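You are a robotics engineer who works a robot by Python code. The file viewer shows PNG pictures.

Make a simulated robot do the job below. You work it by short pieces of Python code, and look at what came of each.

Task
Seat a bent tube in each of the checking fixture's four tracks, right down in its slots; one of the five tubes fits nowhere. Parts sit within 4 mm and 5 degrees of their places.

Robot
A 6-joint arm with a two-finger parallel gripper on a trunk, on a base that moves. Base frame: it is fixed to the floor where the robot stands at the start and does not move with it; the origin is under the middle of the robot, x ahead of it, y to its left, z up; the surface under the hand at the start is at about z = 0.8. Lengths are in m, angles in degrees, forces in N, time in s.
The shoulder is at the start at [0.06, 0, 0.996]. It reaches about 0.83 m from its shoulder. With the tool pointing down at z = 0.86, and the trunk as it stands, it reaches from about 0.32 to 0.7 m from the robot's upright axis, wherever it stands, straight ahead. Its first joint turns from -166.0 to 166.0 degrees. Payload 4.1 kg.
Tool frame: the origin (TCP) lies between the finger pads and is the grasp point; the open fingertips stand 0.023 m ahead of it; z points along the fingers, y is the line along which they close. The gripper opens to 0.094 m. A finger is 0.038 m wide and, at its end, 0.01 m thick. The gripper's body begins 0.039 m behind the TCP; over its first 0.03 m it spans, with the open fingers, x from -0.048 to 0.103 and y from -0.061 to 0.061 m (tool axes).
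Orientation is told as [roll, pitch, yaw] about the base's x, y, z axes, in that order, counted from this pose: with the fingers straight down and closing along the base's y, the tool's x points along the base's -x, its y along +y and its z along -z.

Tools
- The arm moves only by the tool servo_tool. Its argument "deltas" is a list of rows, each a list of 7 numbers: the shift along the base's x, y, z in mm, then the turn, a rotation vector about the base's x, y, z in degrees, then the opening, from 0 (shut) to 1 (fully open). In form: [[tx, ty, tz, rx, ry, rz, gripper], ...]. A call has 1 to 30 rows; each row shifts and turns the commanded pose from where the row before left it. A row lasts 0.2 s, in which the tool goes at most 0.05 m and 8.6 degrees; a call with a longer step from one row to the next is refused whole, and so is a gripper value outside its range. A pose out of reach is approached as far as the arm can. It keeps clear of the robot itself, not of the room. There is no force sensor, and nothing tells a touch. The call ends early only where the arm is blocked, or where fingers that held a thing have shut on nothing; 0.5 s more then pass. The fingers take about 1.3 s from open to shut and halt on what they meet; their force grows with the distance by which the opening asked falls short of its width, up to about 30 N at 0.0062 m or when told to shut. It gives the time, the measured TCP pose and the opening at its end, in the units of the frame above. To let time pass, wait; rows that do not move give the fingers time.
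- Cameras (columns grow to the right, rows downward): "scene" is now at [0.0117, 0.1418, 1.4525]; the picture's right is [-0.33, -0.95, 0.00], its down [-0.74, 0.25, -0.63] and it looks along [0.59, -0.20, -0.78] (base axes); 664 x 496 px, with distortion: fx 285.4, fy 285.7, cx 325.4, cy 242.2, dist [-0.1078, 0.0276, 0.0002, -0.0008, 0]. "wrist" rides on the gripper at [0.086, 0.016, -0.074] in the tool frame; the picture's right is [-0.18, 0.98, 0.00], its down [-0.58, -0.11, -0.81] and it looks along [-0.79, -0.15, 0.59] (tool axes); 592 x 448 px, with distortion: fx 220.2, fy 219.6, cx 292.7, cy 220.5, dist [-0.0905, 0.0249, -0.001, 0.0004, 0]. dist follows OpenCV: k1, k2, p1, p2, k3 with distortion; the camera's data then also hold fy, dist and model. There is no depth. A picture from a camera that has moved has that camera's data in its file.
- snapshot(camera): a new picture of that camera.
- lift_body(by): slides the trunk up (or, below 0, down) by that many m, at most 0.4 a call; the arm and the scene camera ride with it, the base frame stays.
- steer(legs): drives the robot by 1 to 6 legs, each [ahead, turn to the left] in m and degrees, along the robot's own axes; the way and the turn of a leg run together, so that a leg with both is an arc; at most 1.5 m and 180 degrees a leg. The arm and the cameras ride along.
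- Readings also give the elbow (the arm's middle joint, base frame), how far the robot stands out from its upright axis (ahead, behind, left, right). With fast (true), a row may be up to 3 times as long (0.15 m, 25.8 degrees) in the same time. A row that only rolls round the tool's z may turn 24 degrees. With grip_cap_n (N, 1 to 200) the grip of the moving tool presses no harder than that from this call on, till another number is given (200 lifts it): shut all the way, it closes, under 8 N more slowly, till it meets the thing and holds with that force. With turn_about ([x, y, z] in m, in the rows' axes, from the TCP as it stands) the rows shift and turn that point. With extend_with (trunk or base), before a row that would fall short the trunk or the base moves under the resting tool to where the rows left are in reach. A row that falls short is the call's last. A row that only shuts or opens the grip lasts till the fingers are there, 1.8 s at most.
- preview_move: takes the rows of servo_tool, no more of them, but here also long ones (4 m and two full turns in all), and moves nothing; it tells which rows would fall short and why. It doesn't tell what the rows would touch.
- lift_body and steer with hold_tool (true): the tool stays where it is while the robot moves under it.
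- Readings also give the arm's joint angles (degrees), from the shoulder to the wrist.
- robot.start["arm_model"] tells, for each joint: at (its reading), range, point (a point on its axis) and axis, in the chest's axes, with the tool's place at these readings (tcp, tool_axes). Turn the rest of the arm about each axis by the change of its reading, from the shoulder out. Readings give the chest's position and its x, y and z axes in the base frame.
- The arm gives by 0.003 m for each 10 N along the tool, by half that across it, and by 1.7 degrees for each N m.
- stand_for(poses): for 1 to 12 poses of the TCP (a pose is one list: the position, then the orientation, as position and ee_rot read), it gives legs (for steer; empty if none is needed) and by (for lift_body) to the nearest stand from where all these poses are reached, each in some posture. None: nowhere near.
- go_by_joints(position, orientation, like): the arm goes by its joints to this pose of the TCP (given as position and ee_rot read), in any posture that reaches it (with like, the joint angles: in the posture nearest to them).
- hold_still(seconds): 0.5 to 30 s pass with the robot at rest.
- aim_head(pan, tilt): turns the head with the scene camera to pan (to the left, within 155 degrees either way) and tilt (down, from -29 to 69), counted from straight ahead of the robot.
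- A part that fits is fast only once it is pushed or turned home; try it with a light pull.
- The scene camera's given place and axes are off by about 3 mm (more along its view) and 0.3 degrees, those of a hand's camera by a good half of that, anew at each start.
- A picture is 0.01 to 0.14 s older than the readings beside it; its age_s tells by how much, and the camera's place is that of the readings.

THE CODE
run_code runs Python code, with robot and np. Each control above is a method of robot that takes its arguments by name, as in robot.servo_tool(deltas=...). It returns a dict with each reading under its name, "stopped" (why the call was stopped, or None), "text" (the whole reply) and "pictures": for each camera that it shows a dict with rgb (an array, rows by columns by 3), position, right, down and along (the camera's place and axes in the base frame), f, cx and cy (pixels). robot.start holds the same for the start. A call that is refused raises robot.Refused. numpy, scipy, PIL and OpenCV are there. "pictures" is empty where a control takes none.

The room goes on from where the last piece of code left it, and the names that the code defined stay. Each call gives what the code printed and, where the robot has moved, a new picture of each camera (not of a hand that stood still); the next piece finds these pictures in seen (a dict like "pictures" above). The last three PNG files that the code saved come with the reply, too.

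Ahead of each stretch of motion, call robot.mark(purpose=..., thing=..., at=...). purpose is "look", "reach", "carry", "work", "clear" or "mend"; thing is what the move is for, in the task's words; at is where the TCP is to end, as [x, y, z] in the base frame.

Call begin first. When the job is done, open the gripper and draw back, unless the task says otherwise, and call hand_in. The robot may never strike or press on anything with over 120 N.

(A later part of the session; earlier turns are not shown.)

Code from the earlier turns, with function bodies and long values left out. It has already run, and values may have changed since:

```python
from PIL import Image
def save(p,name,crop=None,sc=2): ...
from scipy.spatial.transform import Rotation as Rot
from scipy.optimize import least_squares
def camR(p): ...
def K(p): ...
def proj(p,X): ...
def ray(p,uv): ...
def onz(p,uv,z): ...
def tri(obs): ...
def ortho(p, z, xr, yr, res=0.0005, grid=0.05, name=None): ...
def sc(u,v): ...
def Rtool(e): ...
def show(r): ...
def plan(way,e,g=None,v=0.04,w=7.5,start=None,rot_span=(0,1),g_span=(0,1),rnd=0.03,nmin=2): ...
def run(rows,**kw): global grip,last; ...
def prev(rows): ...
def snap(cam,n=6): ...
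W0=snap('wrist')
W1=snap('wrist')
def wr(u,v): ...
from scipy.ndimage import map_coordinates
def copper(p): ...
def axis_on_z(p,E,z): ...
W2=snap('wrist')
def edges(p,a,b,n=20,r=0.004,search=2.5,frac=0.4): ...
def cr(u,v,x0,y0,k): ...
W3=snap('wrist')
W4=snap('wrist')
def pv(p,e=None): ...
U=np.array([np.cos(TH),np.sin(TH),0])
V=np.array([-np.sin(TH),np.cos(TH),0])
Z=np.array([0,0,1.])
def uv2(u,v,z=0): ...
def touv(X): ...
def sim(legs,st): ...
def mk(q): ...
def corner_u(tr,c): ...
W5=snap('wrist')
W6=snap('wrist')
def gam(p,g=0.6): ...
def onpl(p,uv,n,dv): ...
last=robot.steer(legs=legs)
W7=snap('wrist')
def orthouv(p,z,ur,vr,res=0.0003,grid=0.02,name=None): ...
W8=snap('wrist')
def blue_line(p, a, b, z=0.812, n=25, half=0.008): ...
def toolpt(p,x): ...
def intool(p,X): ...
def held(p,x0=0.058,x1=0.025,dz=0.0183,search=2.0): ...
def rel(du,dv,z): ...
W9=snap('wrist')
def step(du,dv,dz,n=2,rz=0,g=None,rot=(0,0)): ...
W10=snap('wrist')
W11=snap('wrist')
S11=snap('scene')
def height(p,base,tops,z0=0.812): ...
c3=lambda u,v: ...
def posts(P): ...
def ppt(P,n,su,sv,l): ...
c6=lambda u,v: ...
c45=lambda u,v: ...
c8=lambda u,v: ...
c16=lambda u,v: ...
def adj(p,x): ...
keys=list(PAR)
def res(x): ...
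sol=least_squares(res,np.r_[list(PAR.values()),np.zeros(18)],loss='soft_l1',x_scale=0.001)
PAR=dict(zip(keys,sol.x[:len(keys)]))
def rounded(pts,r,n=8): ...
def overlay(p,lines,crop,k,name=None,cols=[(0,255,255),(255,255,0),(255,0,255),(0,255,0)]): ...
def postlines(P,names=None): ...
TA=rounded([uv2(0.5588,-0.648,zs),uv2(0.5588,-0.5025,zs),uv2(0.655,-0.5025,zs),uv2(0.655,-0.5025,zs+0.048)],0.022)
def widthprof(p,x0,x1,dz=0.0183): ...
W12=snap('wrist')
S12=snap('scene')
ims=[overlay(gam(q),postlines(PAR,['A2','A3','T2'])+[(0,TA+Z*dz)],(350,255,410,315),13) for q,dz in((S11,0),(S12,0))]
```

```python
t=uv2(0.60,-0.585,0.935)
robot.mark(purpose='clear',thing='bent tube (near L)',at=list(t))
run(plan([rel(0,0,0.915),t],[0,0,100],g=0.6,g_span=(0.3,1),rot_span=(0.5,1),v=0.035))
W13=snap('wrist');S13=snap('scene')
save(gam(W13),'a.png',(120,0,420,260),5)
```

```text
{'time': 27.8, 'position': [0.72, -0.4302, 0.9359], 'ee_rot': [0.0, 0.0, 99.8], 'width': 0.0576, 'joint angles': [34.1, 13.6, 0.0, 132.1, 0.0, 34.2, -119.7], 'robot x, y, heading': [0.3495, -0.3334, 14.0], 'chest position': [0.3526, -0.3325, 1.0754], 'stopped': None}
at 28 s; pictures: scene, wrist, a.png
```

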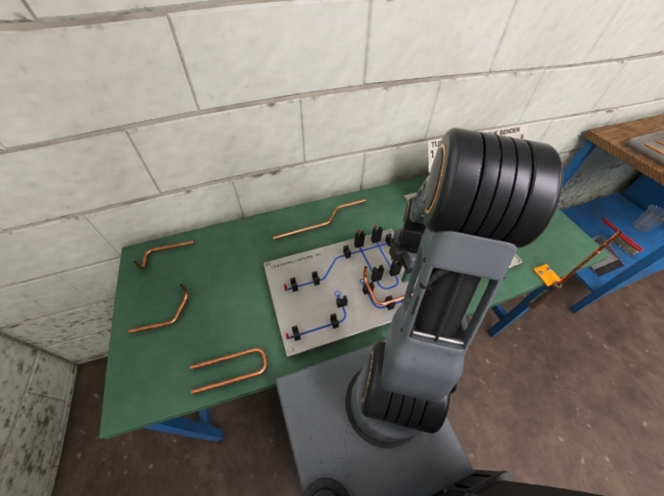

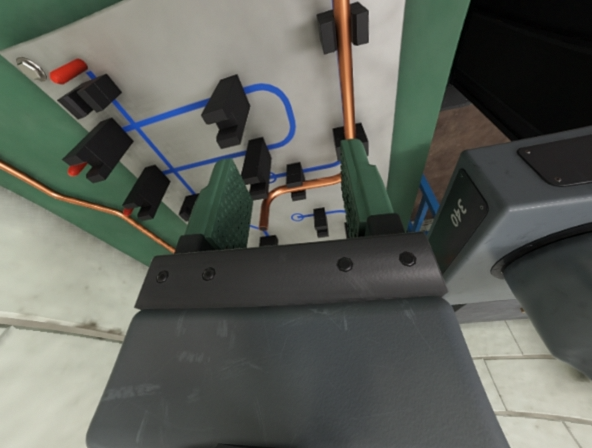

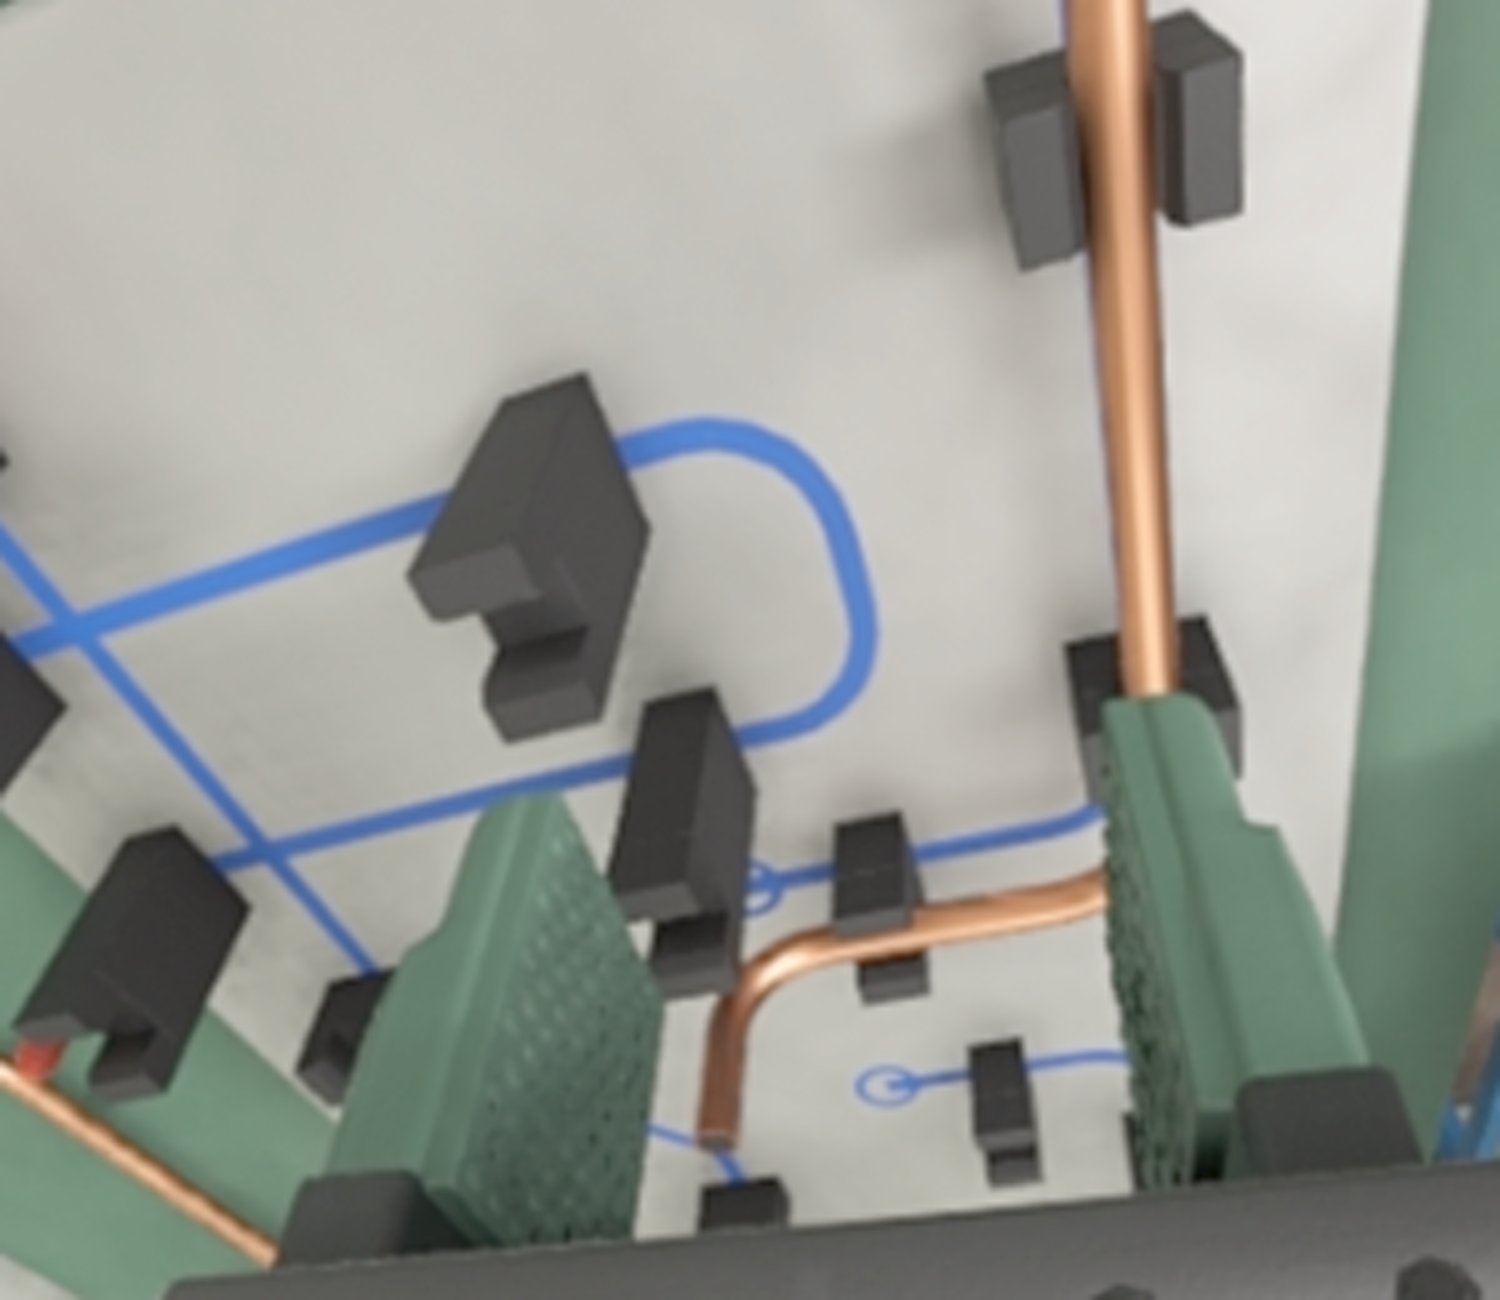

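```python
def fitpose(p,O,P=None):
    P=P or PAR;X=np.array([ppt(P,*o[:4]) for o in O]);uv=np.array([o[4] for o in O])
    s_=least_squares(lambda e:np.r_[(proj(adj(p,e),X)-uv).ravel()/0.3,e[:3]/0.002,e[3:]/0.007],np.zeros(6),x_scale=0.001,loss='soft_l1')
    print('pose corr',s_.x,'rms',np.sqrt(np.mean(s_.fun[:-6]**2))*0.3);return adj(p,s_.x)
c5=lambda u,v:cr(u,v,120,0,5)
O13=[('T1',-1,-1,0,c5(586,370)),('T1',1,-1,0,c5(504,399)),('T1',-1,1,0,c5(653,530)),('T1',1,-1,2,c5(406,574)),('T1',1,1,2,c5(508,745)),('T1',-1,1,2,c5(602,720)),('T2',-1,-1,0,c5(714,685)),('T2',1,-1,0,c5(645,702)),('T2',-1,1,0,c5(757,793)),('T3',-1,1,0,c5(68,707)),('T4',-1,-1,0,c5(176,825)),('T4',-1,1,0,c5(252,909)),('T4',-1,1,2,c5(167,1093)),
('A1',-1,-1,0,c5(1190,8)),('A1',1,-1,0,c5(983,73)),('A1',1,1,2,c5(1021,272)),('A1',-1,1,2,c5(1244,211)),('A1',-1,-1,2,c5(1244,52)),('A2',1,-1,0,c5(1063,644)),('A2',-1,-1,0,c5(1205,614)),('A3',1,-1,0,c5(834,822)),('A3',-1,-1,0,c5(901,810)),('A3',-1,1,2,c5(930,994)),('A3',1,1,2,c5(862,1004))]
W13a=fitpose(W13,O13)
for z in (0.8352,0.8382):
    for a,b in (((0.585,-0.5025),(0.608,-0.5025)),((0.5588,-0.615),(0.5588,-0.565))):
        c,d,yw,dia,sd=axis_on_z(W13a,edges(W13a,uv2(*a,z),uv2(*b,z),r=0.0048,frac=0.3),z);print(z,touv(c),yw-13.4,dia)
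overlay(gam(W13a),postlines(PAR)+[(0,TA)],(220,0,400,250),5,'a.png');
# Z tube from the pictures so far
W7a=adj(W7,sol.x[len(keys):][:6]);W8a=adj(W8,sol.x[len(keys)+6:][:6])
for p in (W7a,W13a,S13):
  for z in (0.8048,):
    for a,b in (((0.907,-0.32),(0.910,-0.46)),((0.925,-0.498),(0.958,-0.53)),((0.974,-0.57),(0.975,-0.61))):
        try:
            c,d,yw,dia,sd=axis_on_z(p,edges(p,uv2(*a,z),uv2(*b,z),r=0.0048,frac=0.4,search=3),z);print(z,touv(c),round(yw-13.4,2),round(dia,4),round(sd,4))
        except Exception as e: print(e)
```

```text
pose corr [-0.0002  0.0006 -0.0015  0.0005 -0.0018 -0.004 ] rms 0.3593762580401701
0.8352 [ 0.5965 -0.5015  0.8352] 1.0604000880959692 0.010524426910950468
0.8352 [ 0.5592 -0.59    0.8352] 89.63163572320002 0.009243451371033256
0.8382 [ 0.5964 -0.5044  0.8382] 0.9138614236102836 0.010187030714147297
0.8382 [ 0.5596 -0.59    0.8382] 89.66542438763031 0.009041728907646283
0.8048 [ 0.9118 -0.3883  0.8048] -88.28 0.0089 0.0001
0.8048 [ 0.9429 -0.5131  0.8048] -43.42 0.0085 0.0002
0.8048 [ 0.9774 -0.5896  0.8048] -88.73 0.0086 0.0001
0.8048 [ 0.9116 -0.4106  0.8048] -88.43 0.0084 0.0002
0.8048 [ 0.9415 -0.514   0.8048] -43.6 0.008 0.0002
0.8048 [ 0.9756 -0.5813  0.8048] -88.67 0.0079 0.0001
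0.8048 [ 0.9093 -0.3901  0.8048] -87.94 0.0124 0.0001
0.8048 [ 0.9451 -0.512   0.8048] -42.41 0.0118 0.0001
0.8048 [ 0.9767 -0.5905  0.8048] -88.3 0.0123 0.0001
at 28 s; pictures: a.png
```

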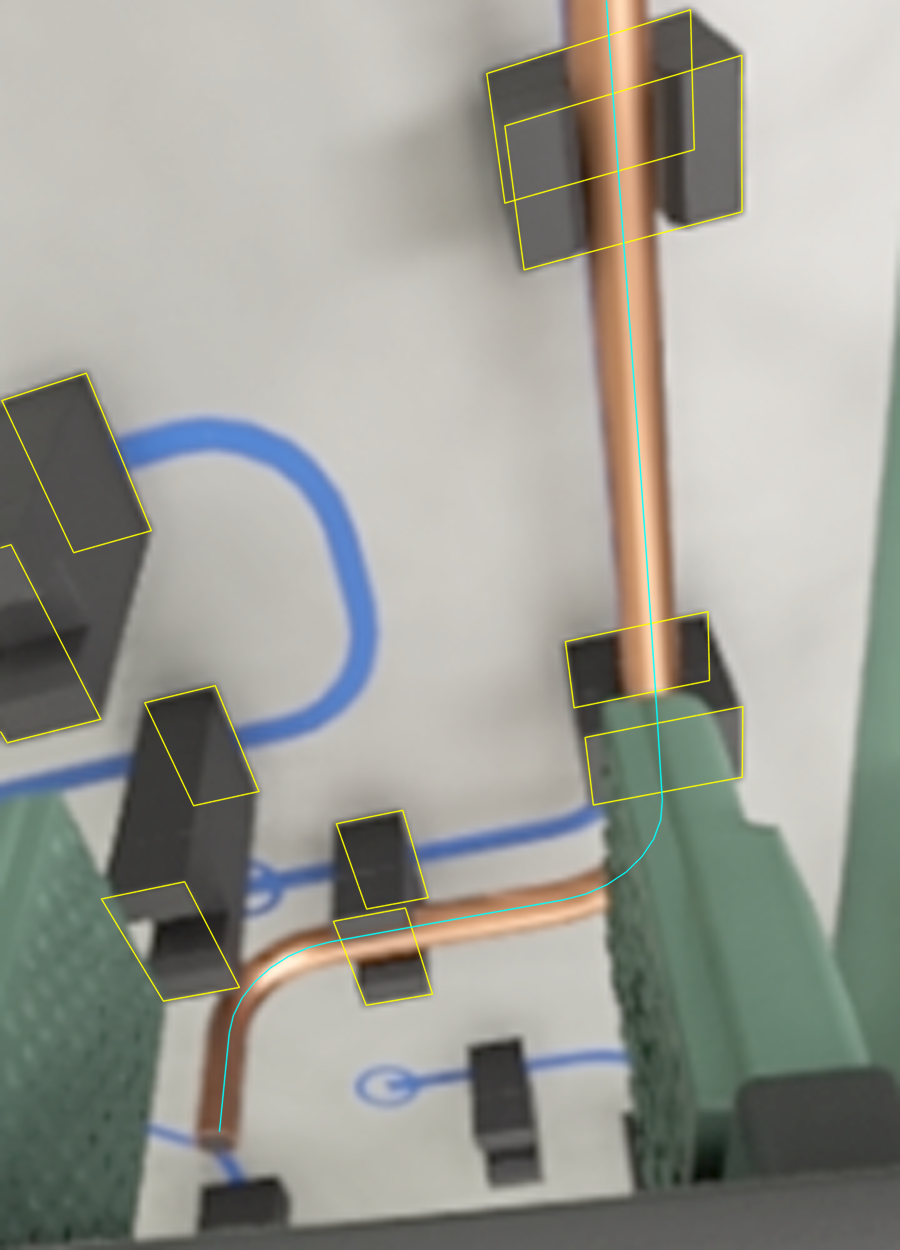

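```python
t=uv2(0.945,-0.5155,0.875)
rows=plan([uv2(0.68,-0.57,0.955),uv2(0.92,-0.52,0.95),t],[0,0,-30.1],g=0.4,rot_span=(0,0.9),w=8.2,rnd=0.05);prev(rows)
robot.mark(purpose='reach',thing='bent tube (Z)',at=list(uv2(0.945,-0.5155,0.8235)))
run(rows)
W14=snap('wrist');S14=snap('scene')
print(touv(last['position']))
orthouv(gam(W14),0.8048,(0.85,1.08),(-0.68,-0.4),0.00025,name='a.png');
p=W14;z=0.8048
for a,b in (((0.913,-0.45),(0.914,-0.475)),((0.925,-0.498),(0.962,-0.533)),((0.976,-0.56),(0.976,-0.575))):
    try:
        c,d,yw,dia,sd=axis_on_z(p,edges(p,uv2(*a,z),uv2(*b,z),r=0.0048,frac=0.3,search=3),z);print(z,touv(c),round(yw-13.4,2),round(dia,4),round(sd,4),intool(p,c))
    except Exception as e: print(e)
```

```text
21 every row is in reach
{'time': 32.6, 'position': [1.0384, -0.282, 0.8739], 'ee_rot': [0.1, -0.1, -29.7], 'width': 0.0377, 'joint angles': [10.8, 69.1, 0.0, 44.6, 0.0, 66.2, 33.0], 'robot x, y, heading': [0.3495, -0.3334, 14.0], 'chest position': [0.3526, -0.3325, 1.0754], 'stopped': None}
[ 0.9448 -0.515   0.8739]
0.8048 [ 0.9111 -0.4678  0.8048] -88.34 0.0093 0.0 [0.0569 0.0113 0.069 ]
0.8048 [ 0.9438 -0.5151  0.8048] -43.07 0.0091 0.0 [ 0.0007 -0.0009  0.0691]
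0.8048 [ 0.9745 -0.5669  0.8048] -88.39 0.0097 0.0 [-0.0571 -0.0178  0.0692]
at 33 s; pictures: scene, wrist, a.png
```

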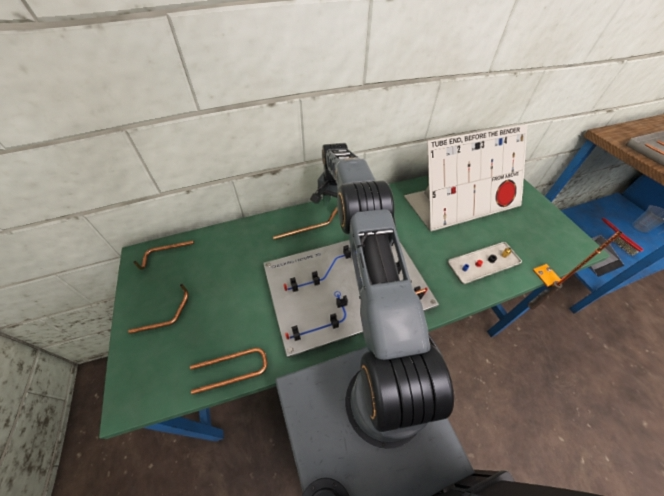

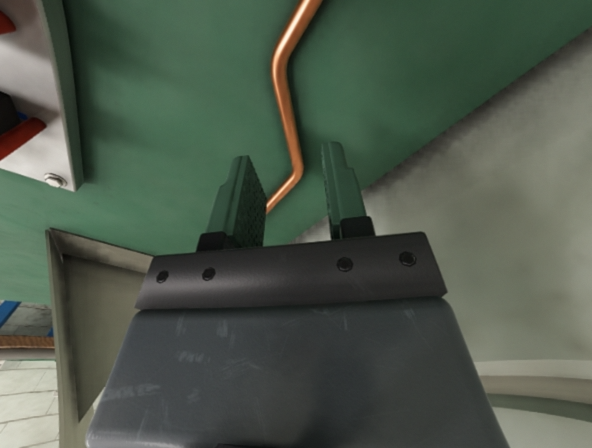

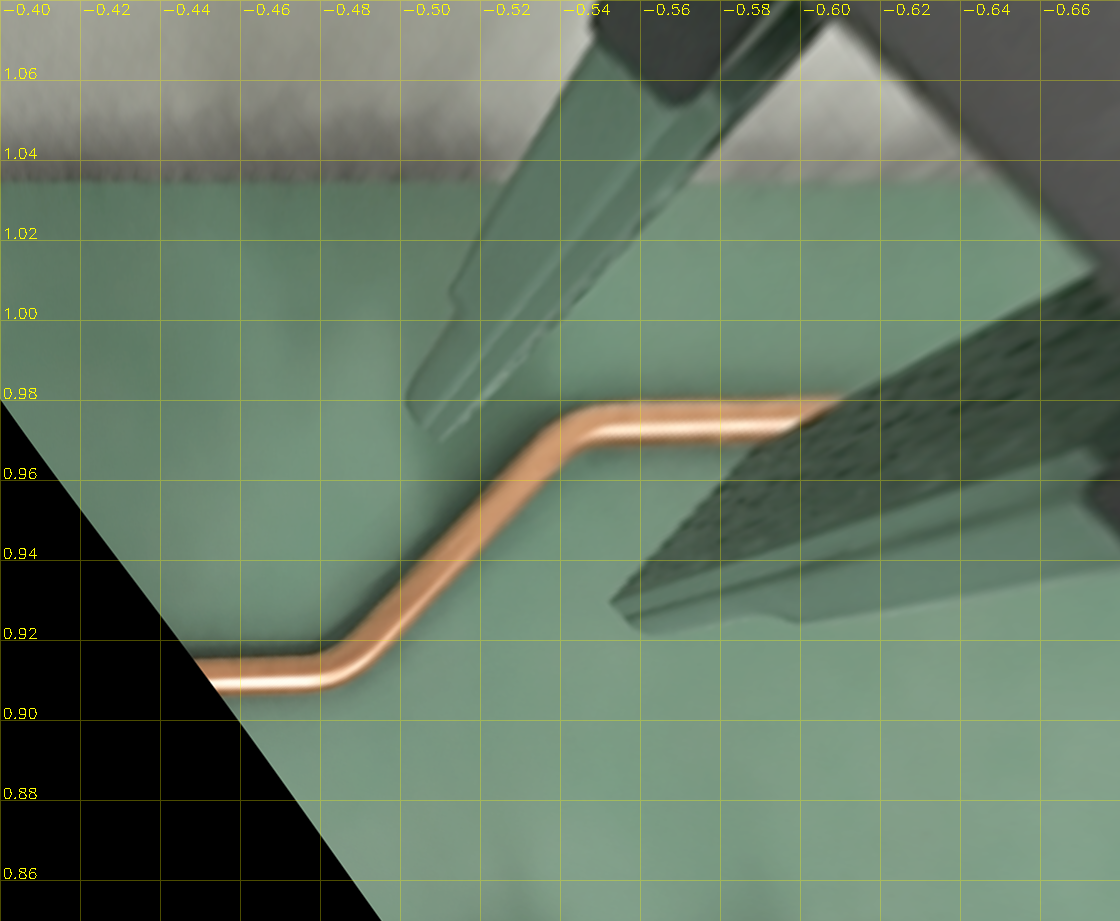

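```python
run(plan([rel(0,0,0.8225)],[0,0,-29.8],g=0.27,v=0.025))
W15=snap('wrist');print(touv(last['position']),held(W15,0.025,-0.02,dz=last['position'][2]-0.8035,search=2.0))
save(gam(W15),'a.png',(150,0,420,260),4)
```

```text
{'time': 33.9, 'position': [1.0392, -0.2793, 0.8226], 'ee_rot': [0.0, 0.0, -29.7], 'width': 0.0268, 'joint angles': [10.7, 75.4, 0.0, 41.3, 0.0, 63.3, 33.1], 'robot x, y, heading': [0.3495, -0.3334, 14.0], 'chest position': [0.3524, -0.3324, 1.0755], 'stopped': None}
[ 0.9462 -0.5125  0.8226] (array([ 0.9416, -0.5147,  0.8035]), np.float64(-42.57), np.float64(8.77), array([ 0.0019, -0.0047,  0.0191]))
at 34 s; pictures: scene, wrist, a.png
```

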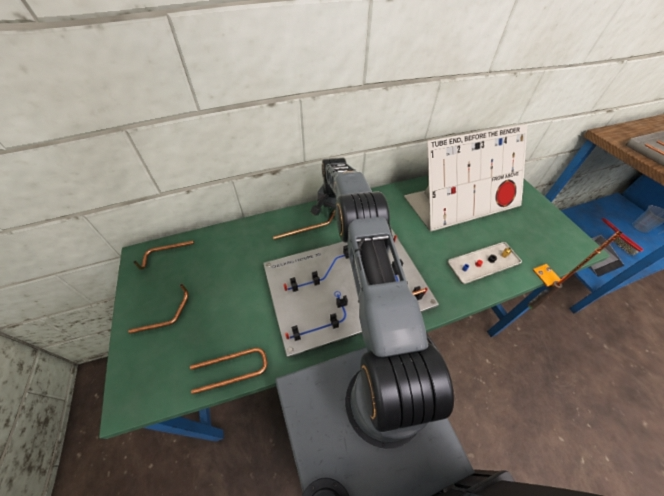

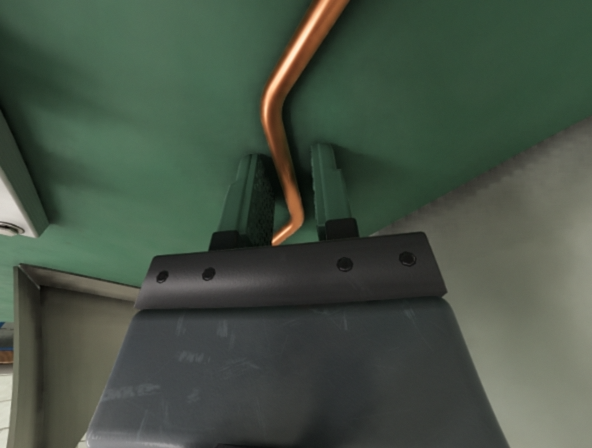

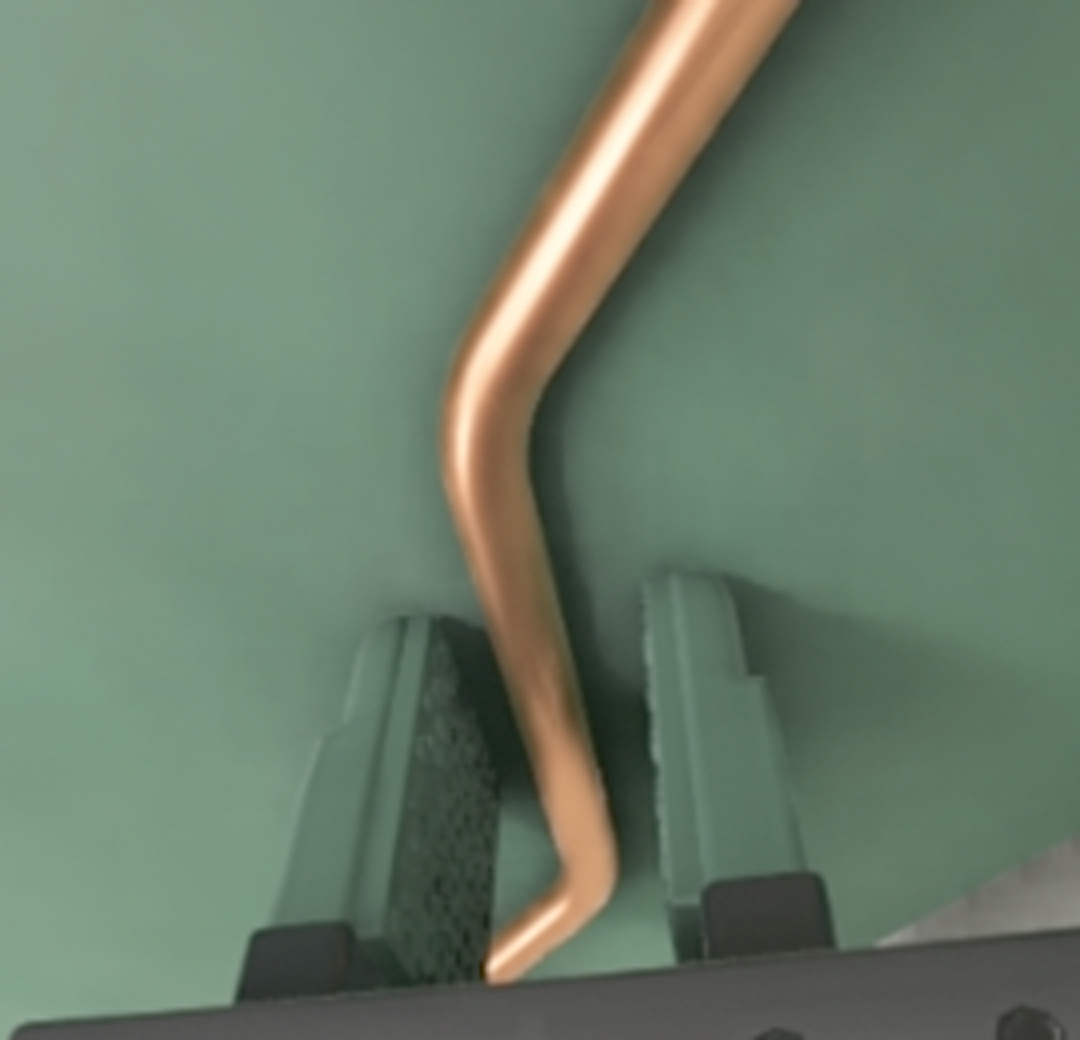

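```python
run([[0,0,0,0,0,0,0]])
W16=snap('wrist');S16=snap('scene')
assert 0.006<last['width']<0.011
robot.mark(purpose='carry',thing='bent tube (Z)',at=list(uv2(0.73,-0.425,0.855)))
t=uv2(0.91,-0.50,0.955)
rows=plan([rel(0,0,0.92),t],[0,0,-29.7],v=0.035);prev(rows)
run(rows)
W17=snap('wrist');S17=snap('scene')
save(np.hstack([gam(q)['rgb'][0:260,200:380] for q in (W16,W17)]),'a.png',None,4)
```

```text
{'time': 34.6, 'position': [1.0391, -0.2793, 0.8226], 'ee_rot': [-0.1, 0.0, -30.1], 'width': 0.0082, 'joint angles': [10.7, 75.4, 0.0, 41.3, 0.0, 63.3, 33.6], 'robot x, y, heading': [0.3495, -0.3334, 14.0], 'chest position': [0.3524, -0.3325, 1.0754], 'stopped': None}
7 every row is in reach
{'time': 36.5, 'position': [1.0004, -0.2788, 0.9542], 'ee_rot': [0.0, 0.0, -29.6], 'width': 0.0082, 'joint angles': [10.3, 52.0, 0.0, 62.6, -0.1, 65.3, 33.6], 'robot x, y, heading': [0.3495, -0.3334, 14.0], 'chest position': [0.3527, -0.3325, 1.0754], 'stopped': None}
at 36 s; pictures: scene, wrist, a.png
```

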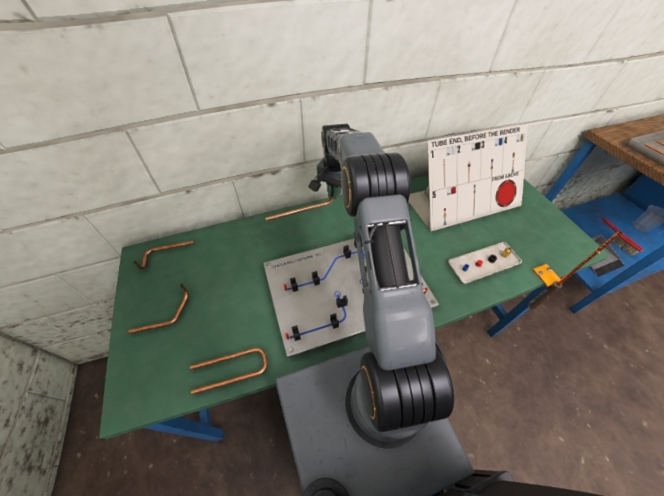

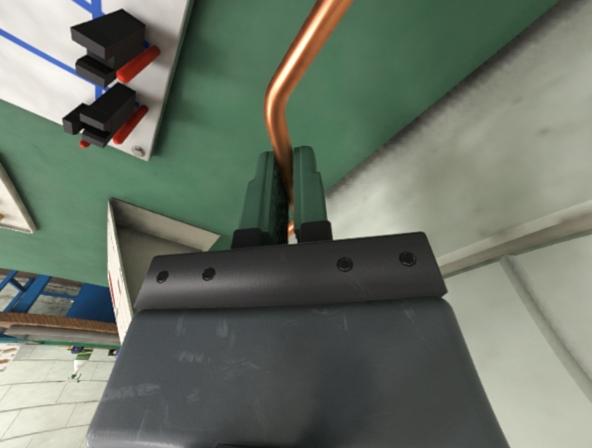

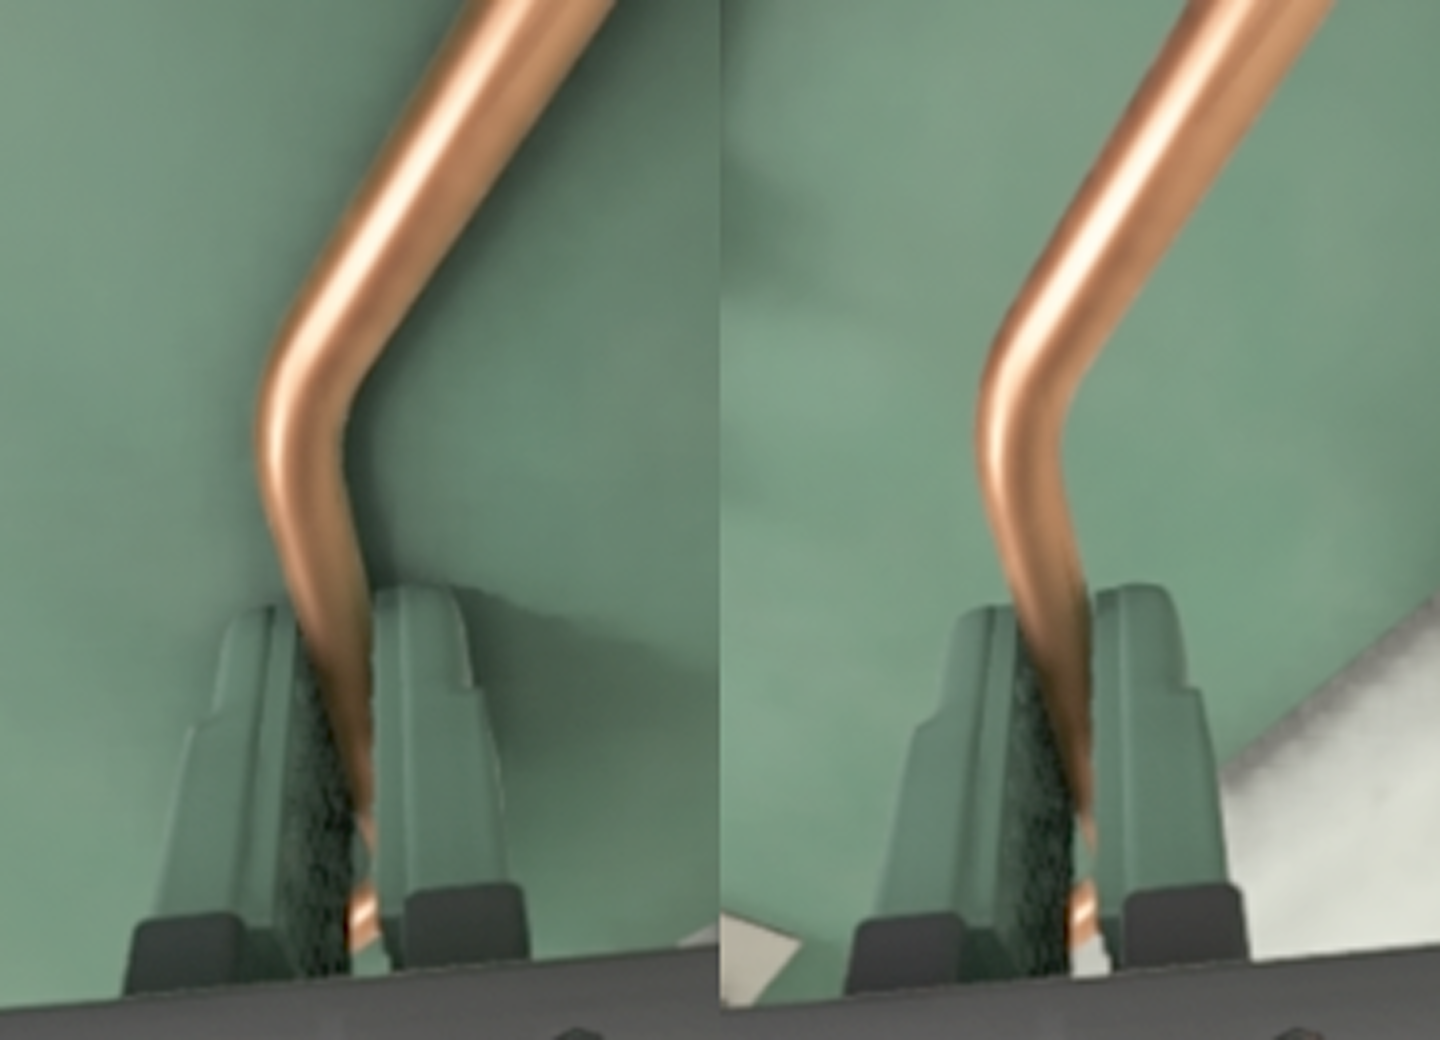

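```python
def blue_line(p,a,b,z=0.812,n=25,half=0.008,thr=25):
    im=p['rgb'].astype(float);F=im[...,2]-im[...,0]
    a=np.array(a);b=np.array(b);d=(b-a)/np.linalg.norm(b-a);nn=np.array([-d[1],d[0]]);out=[]
    ss=np.linspace(-half,half,161)
    for t in np.linspace(0,1,n):
        q=a+(b-a)*t+ss[:,None]*nn;uv=proj(p,q[:,:1]*U+q[:,1:]*V+Z*z)
        if uv.min()<1 or uv[:,0].max()>F.shape[1]-2 or uv[:,1].max()>F.shape[0]-2: continue
        f=map_coordinates(F,[uv[:,1],uv[:,0]],order=1)
        if f.max()<thr: continue
        w=np.clip(f-f.max()*0.35,0,None)
        if w[0]>0 or w[-1]>0: continue
        out.append(a+(b-a)*t+nn*(w@ss)/w.sum())
    X=np.array(out)
    if len(X)<3: return None
    c=X.mean(0);dd=np.linalg.svd(X-c)[2][0];dd*=np.sign(dd@d)
    return c,round(float(np.degrees(np.arctan2(dd[1],dd[0]))),2),len(X)
for nm,p in (('W7',W7a),('W8',W8a),('W13',W13a),('S13',S13)):
    print(nm,blue_line(p,(0.761,-0.51),(0.761,-0.62)),blue_line(p,(0.737,-0.428),(0.752,-0.443)),blue_line(p,(0.708,-0.399),(0.752,-0.443)) if nm=='S13' else '',blue_line(p,(0.70,-0.325),(0.70,-0.36)) if nm=='S13' else '',blue_line(p,(0.70,-0.543),(0.75,-0.543)))
# mean nominal camera pose in the tool
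WS=[W0,W1,W2,W3,W4,W5,W6,W7,W8,W9,W10,W11,W12,W13,W14,W15,W16,W17]
CT=np.mean([intool(p,p['position']) for p in WS],0);RT=Rot.from_matrix([camR(p)@Rtool(p['rot']) for p in WS]).mean().as_matrix();print(CT,RT)
def toolcam(p):
    q=dict(p);q['position']=CT*[1,-1,-1];R=RT*[1,-1,-1];q['right'],q['down'],q['along']=R;return q   # tool frame flipped so z is up
def heldline(p,a,b,dz=0.0195,search=2.0):
    q=toolcam(p);E=edges(q,[a[0],-a[1],-dz],[b[0],-b[1],-dz],r=0.0048,search=search,frac=0.3);c,d,yw,dia,sd=axis_on_z(q,E,-dz)
    return c*[1,-1,-1],d*[1,-1,-1],round(-yw,2),round(dia*1000,2)
print('A',heldline(W8,(0.025,0),(0.058,0),0.0205))
for p in (W16,W17):
    l1=heldline(p,(0.018,-0.001),(0.031,-0.001));l2=heldline(p,(0.053,0.009),(0.070,0.026));print(l1,l2)
```

```text
W7 (array([ 0.7609, -0.5625]), -89.97, 22) (array([ 0.7381, -0.4342]), -47.38, 11)   (array([ 0.725 , -0.5432]), 0.07, 25)
W8 (array([ 0.7606, -0.5633]), -89.96, 21) None   (array([ 0.725 , -0.5435]), -0.07, 25)
W13 (array([ 0.7606, -0.5633]), -90.18, 21) None   (array([ 0.725 , -0.5434]), 0.06, 25)
S13 (array([ 0.7601, -0.5745]), -89.49, 15) None None (array([ 0.6979, -0.3425]), -89.87, 25) (array([ 0.725 , -0.5425]), 0.36, 25)
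[ 0.0862  0.0159 -0.0754] [[-0.1845  0.9828  0.0002]
 [-0.5814 -0.109  -0.8063]
 [-0.7924 -0.1489  0.5915]]
A (array([ 0.0413, -0.0022,  0.0205]), array([1.    , 0.0051, 0.    ]), np.float64(0.29), np.float64(9.86))
(array([ 0.0244, -0.0022,  0.0195]), array([ 0.9997,  0.0259, -0.    ]), np.float64(1.48), np.float64(8.97)) (array([0.0612, 0.0152, 0.0195]), array([0.7053, 0.7089, 0.    ]), np.float64(45.15), np.float64(9.16))
(array([ 0.0244, -0.002 ,  0.0195]), array([ 0.9995,  0.0309, -0.    ]), np.float64(1.77), np.float64(9.2)) (array([0.0613, 0.0151, 0.0195]), array([0.7061, 0.7081, 0.    ]), np.float64(45.08), np.float64(9.32))
at 36 s; pictures: none, as the robot has not moved
```

```python
for nm,p in (('W7',W7a),('W8',W8a),('S13',S13)):
    print(nm,blue_line(p,(0.738,-0.436),(0.750,-0.448),half=0.012),blue_line(p,(0.708,-0.406),(0.75,-0.448),half=0.012) if nm!='W7' else '')
yawZ=13.4+135.1
Rt=Rtool([0,0,yawZ]);print('leg dir',touv(Rt@[0.7061,0.7081,0]))
tZ=uv2(0.7607,-0.4585,0.8352)-Rt@[0.0441,-0.0021,0.0195];print(touv(tZ))
t=tZ.copy();t[2]=0.915
w=tZ.copy();w[2]=0.955
r1=plan([w],[0,0,yawZ],w=8.5,v=0.04)
# position leads the turn a little so that the short leg keeps away from the wall
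n=len(r1);sp=np.minimum(np.arange(n)+.5,3)*np.clip((0.7*n-np.arange(n))/(0.4*n),0,1);sp/=sp.sum();r1[:,:3]=sp[:,None]*r1[:,:3].sum(0)
dzs=np.zeros(n+1);dzs[-4:]=np.array([0.15,0.35,0.35,0.15])*(-40)
r1=np.vstack([r1,[0]*7]);r1[:,2]+=dzs
P_=np.array(last['position'])+np.cumsum(r1[:,:3],0)/1000;Y_=last['ee_rot'][2]+np.cumsum(r1[:,5])
ends=np.array([[touv(p+Rtool([0,0,y])@e) for e in ([0.185,0.139,0.02],[-0.121,-0.081,0.02])] for p,y in zip(P_,Y_)])
print(ends[...,0].max(),ends[...,0].min());prev(r1)
assert ends[...,0].max()<1.01
robot.mark(purpose='carry',thing='bent tube (Z)',at=list(tZ))
run(r1)
W18=snap('wrist');S18=snap('scene');print(touv(last['position']))
save(gam(W18),'a.png',(100,0,560,280),3.4);save(gam(S18),'b.png',(265,215,425,320),9)
```

```text
W7 (array([ 0.7448, -0.4412]), -45.56, 25) 
W8 (array([ 0.7442, -0.4418]), -43.29, 25) (array([ 0.7292, -0.4268]), -44.77, 25)
S13 (array([ 0.7439, -0.4421]), -44.42, 25) (array([ 0.7288, -0.4272]), -44.77, 25)
leg dir [ 0.0003 -1.      0.    ]
[ 0.728  -0.4289  0.8547]
0.9536917430401021 0.5228713714061751
25 every row is in reach
{'time': 42.0, 'position': [0.806, -0.2482, 0.9162], 'ee_rot': [-0.1, 0.1, 148.6], 'width': 0.0082, 'joint angles': [3.9, 25.9, 0.0, 117.0, 0.0, 37.0, -138.4], 'robot x, y, heading': [0.3495, -0.3334, 14.0], 'chest position': [0.3525, -0.3325, 1.0754], 'stopped': None}
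[ 0.7265 -0.4282  0.9162]
at 42 s; pictures: scene, wrist, a.png, b.png
```

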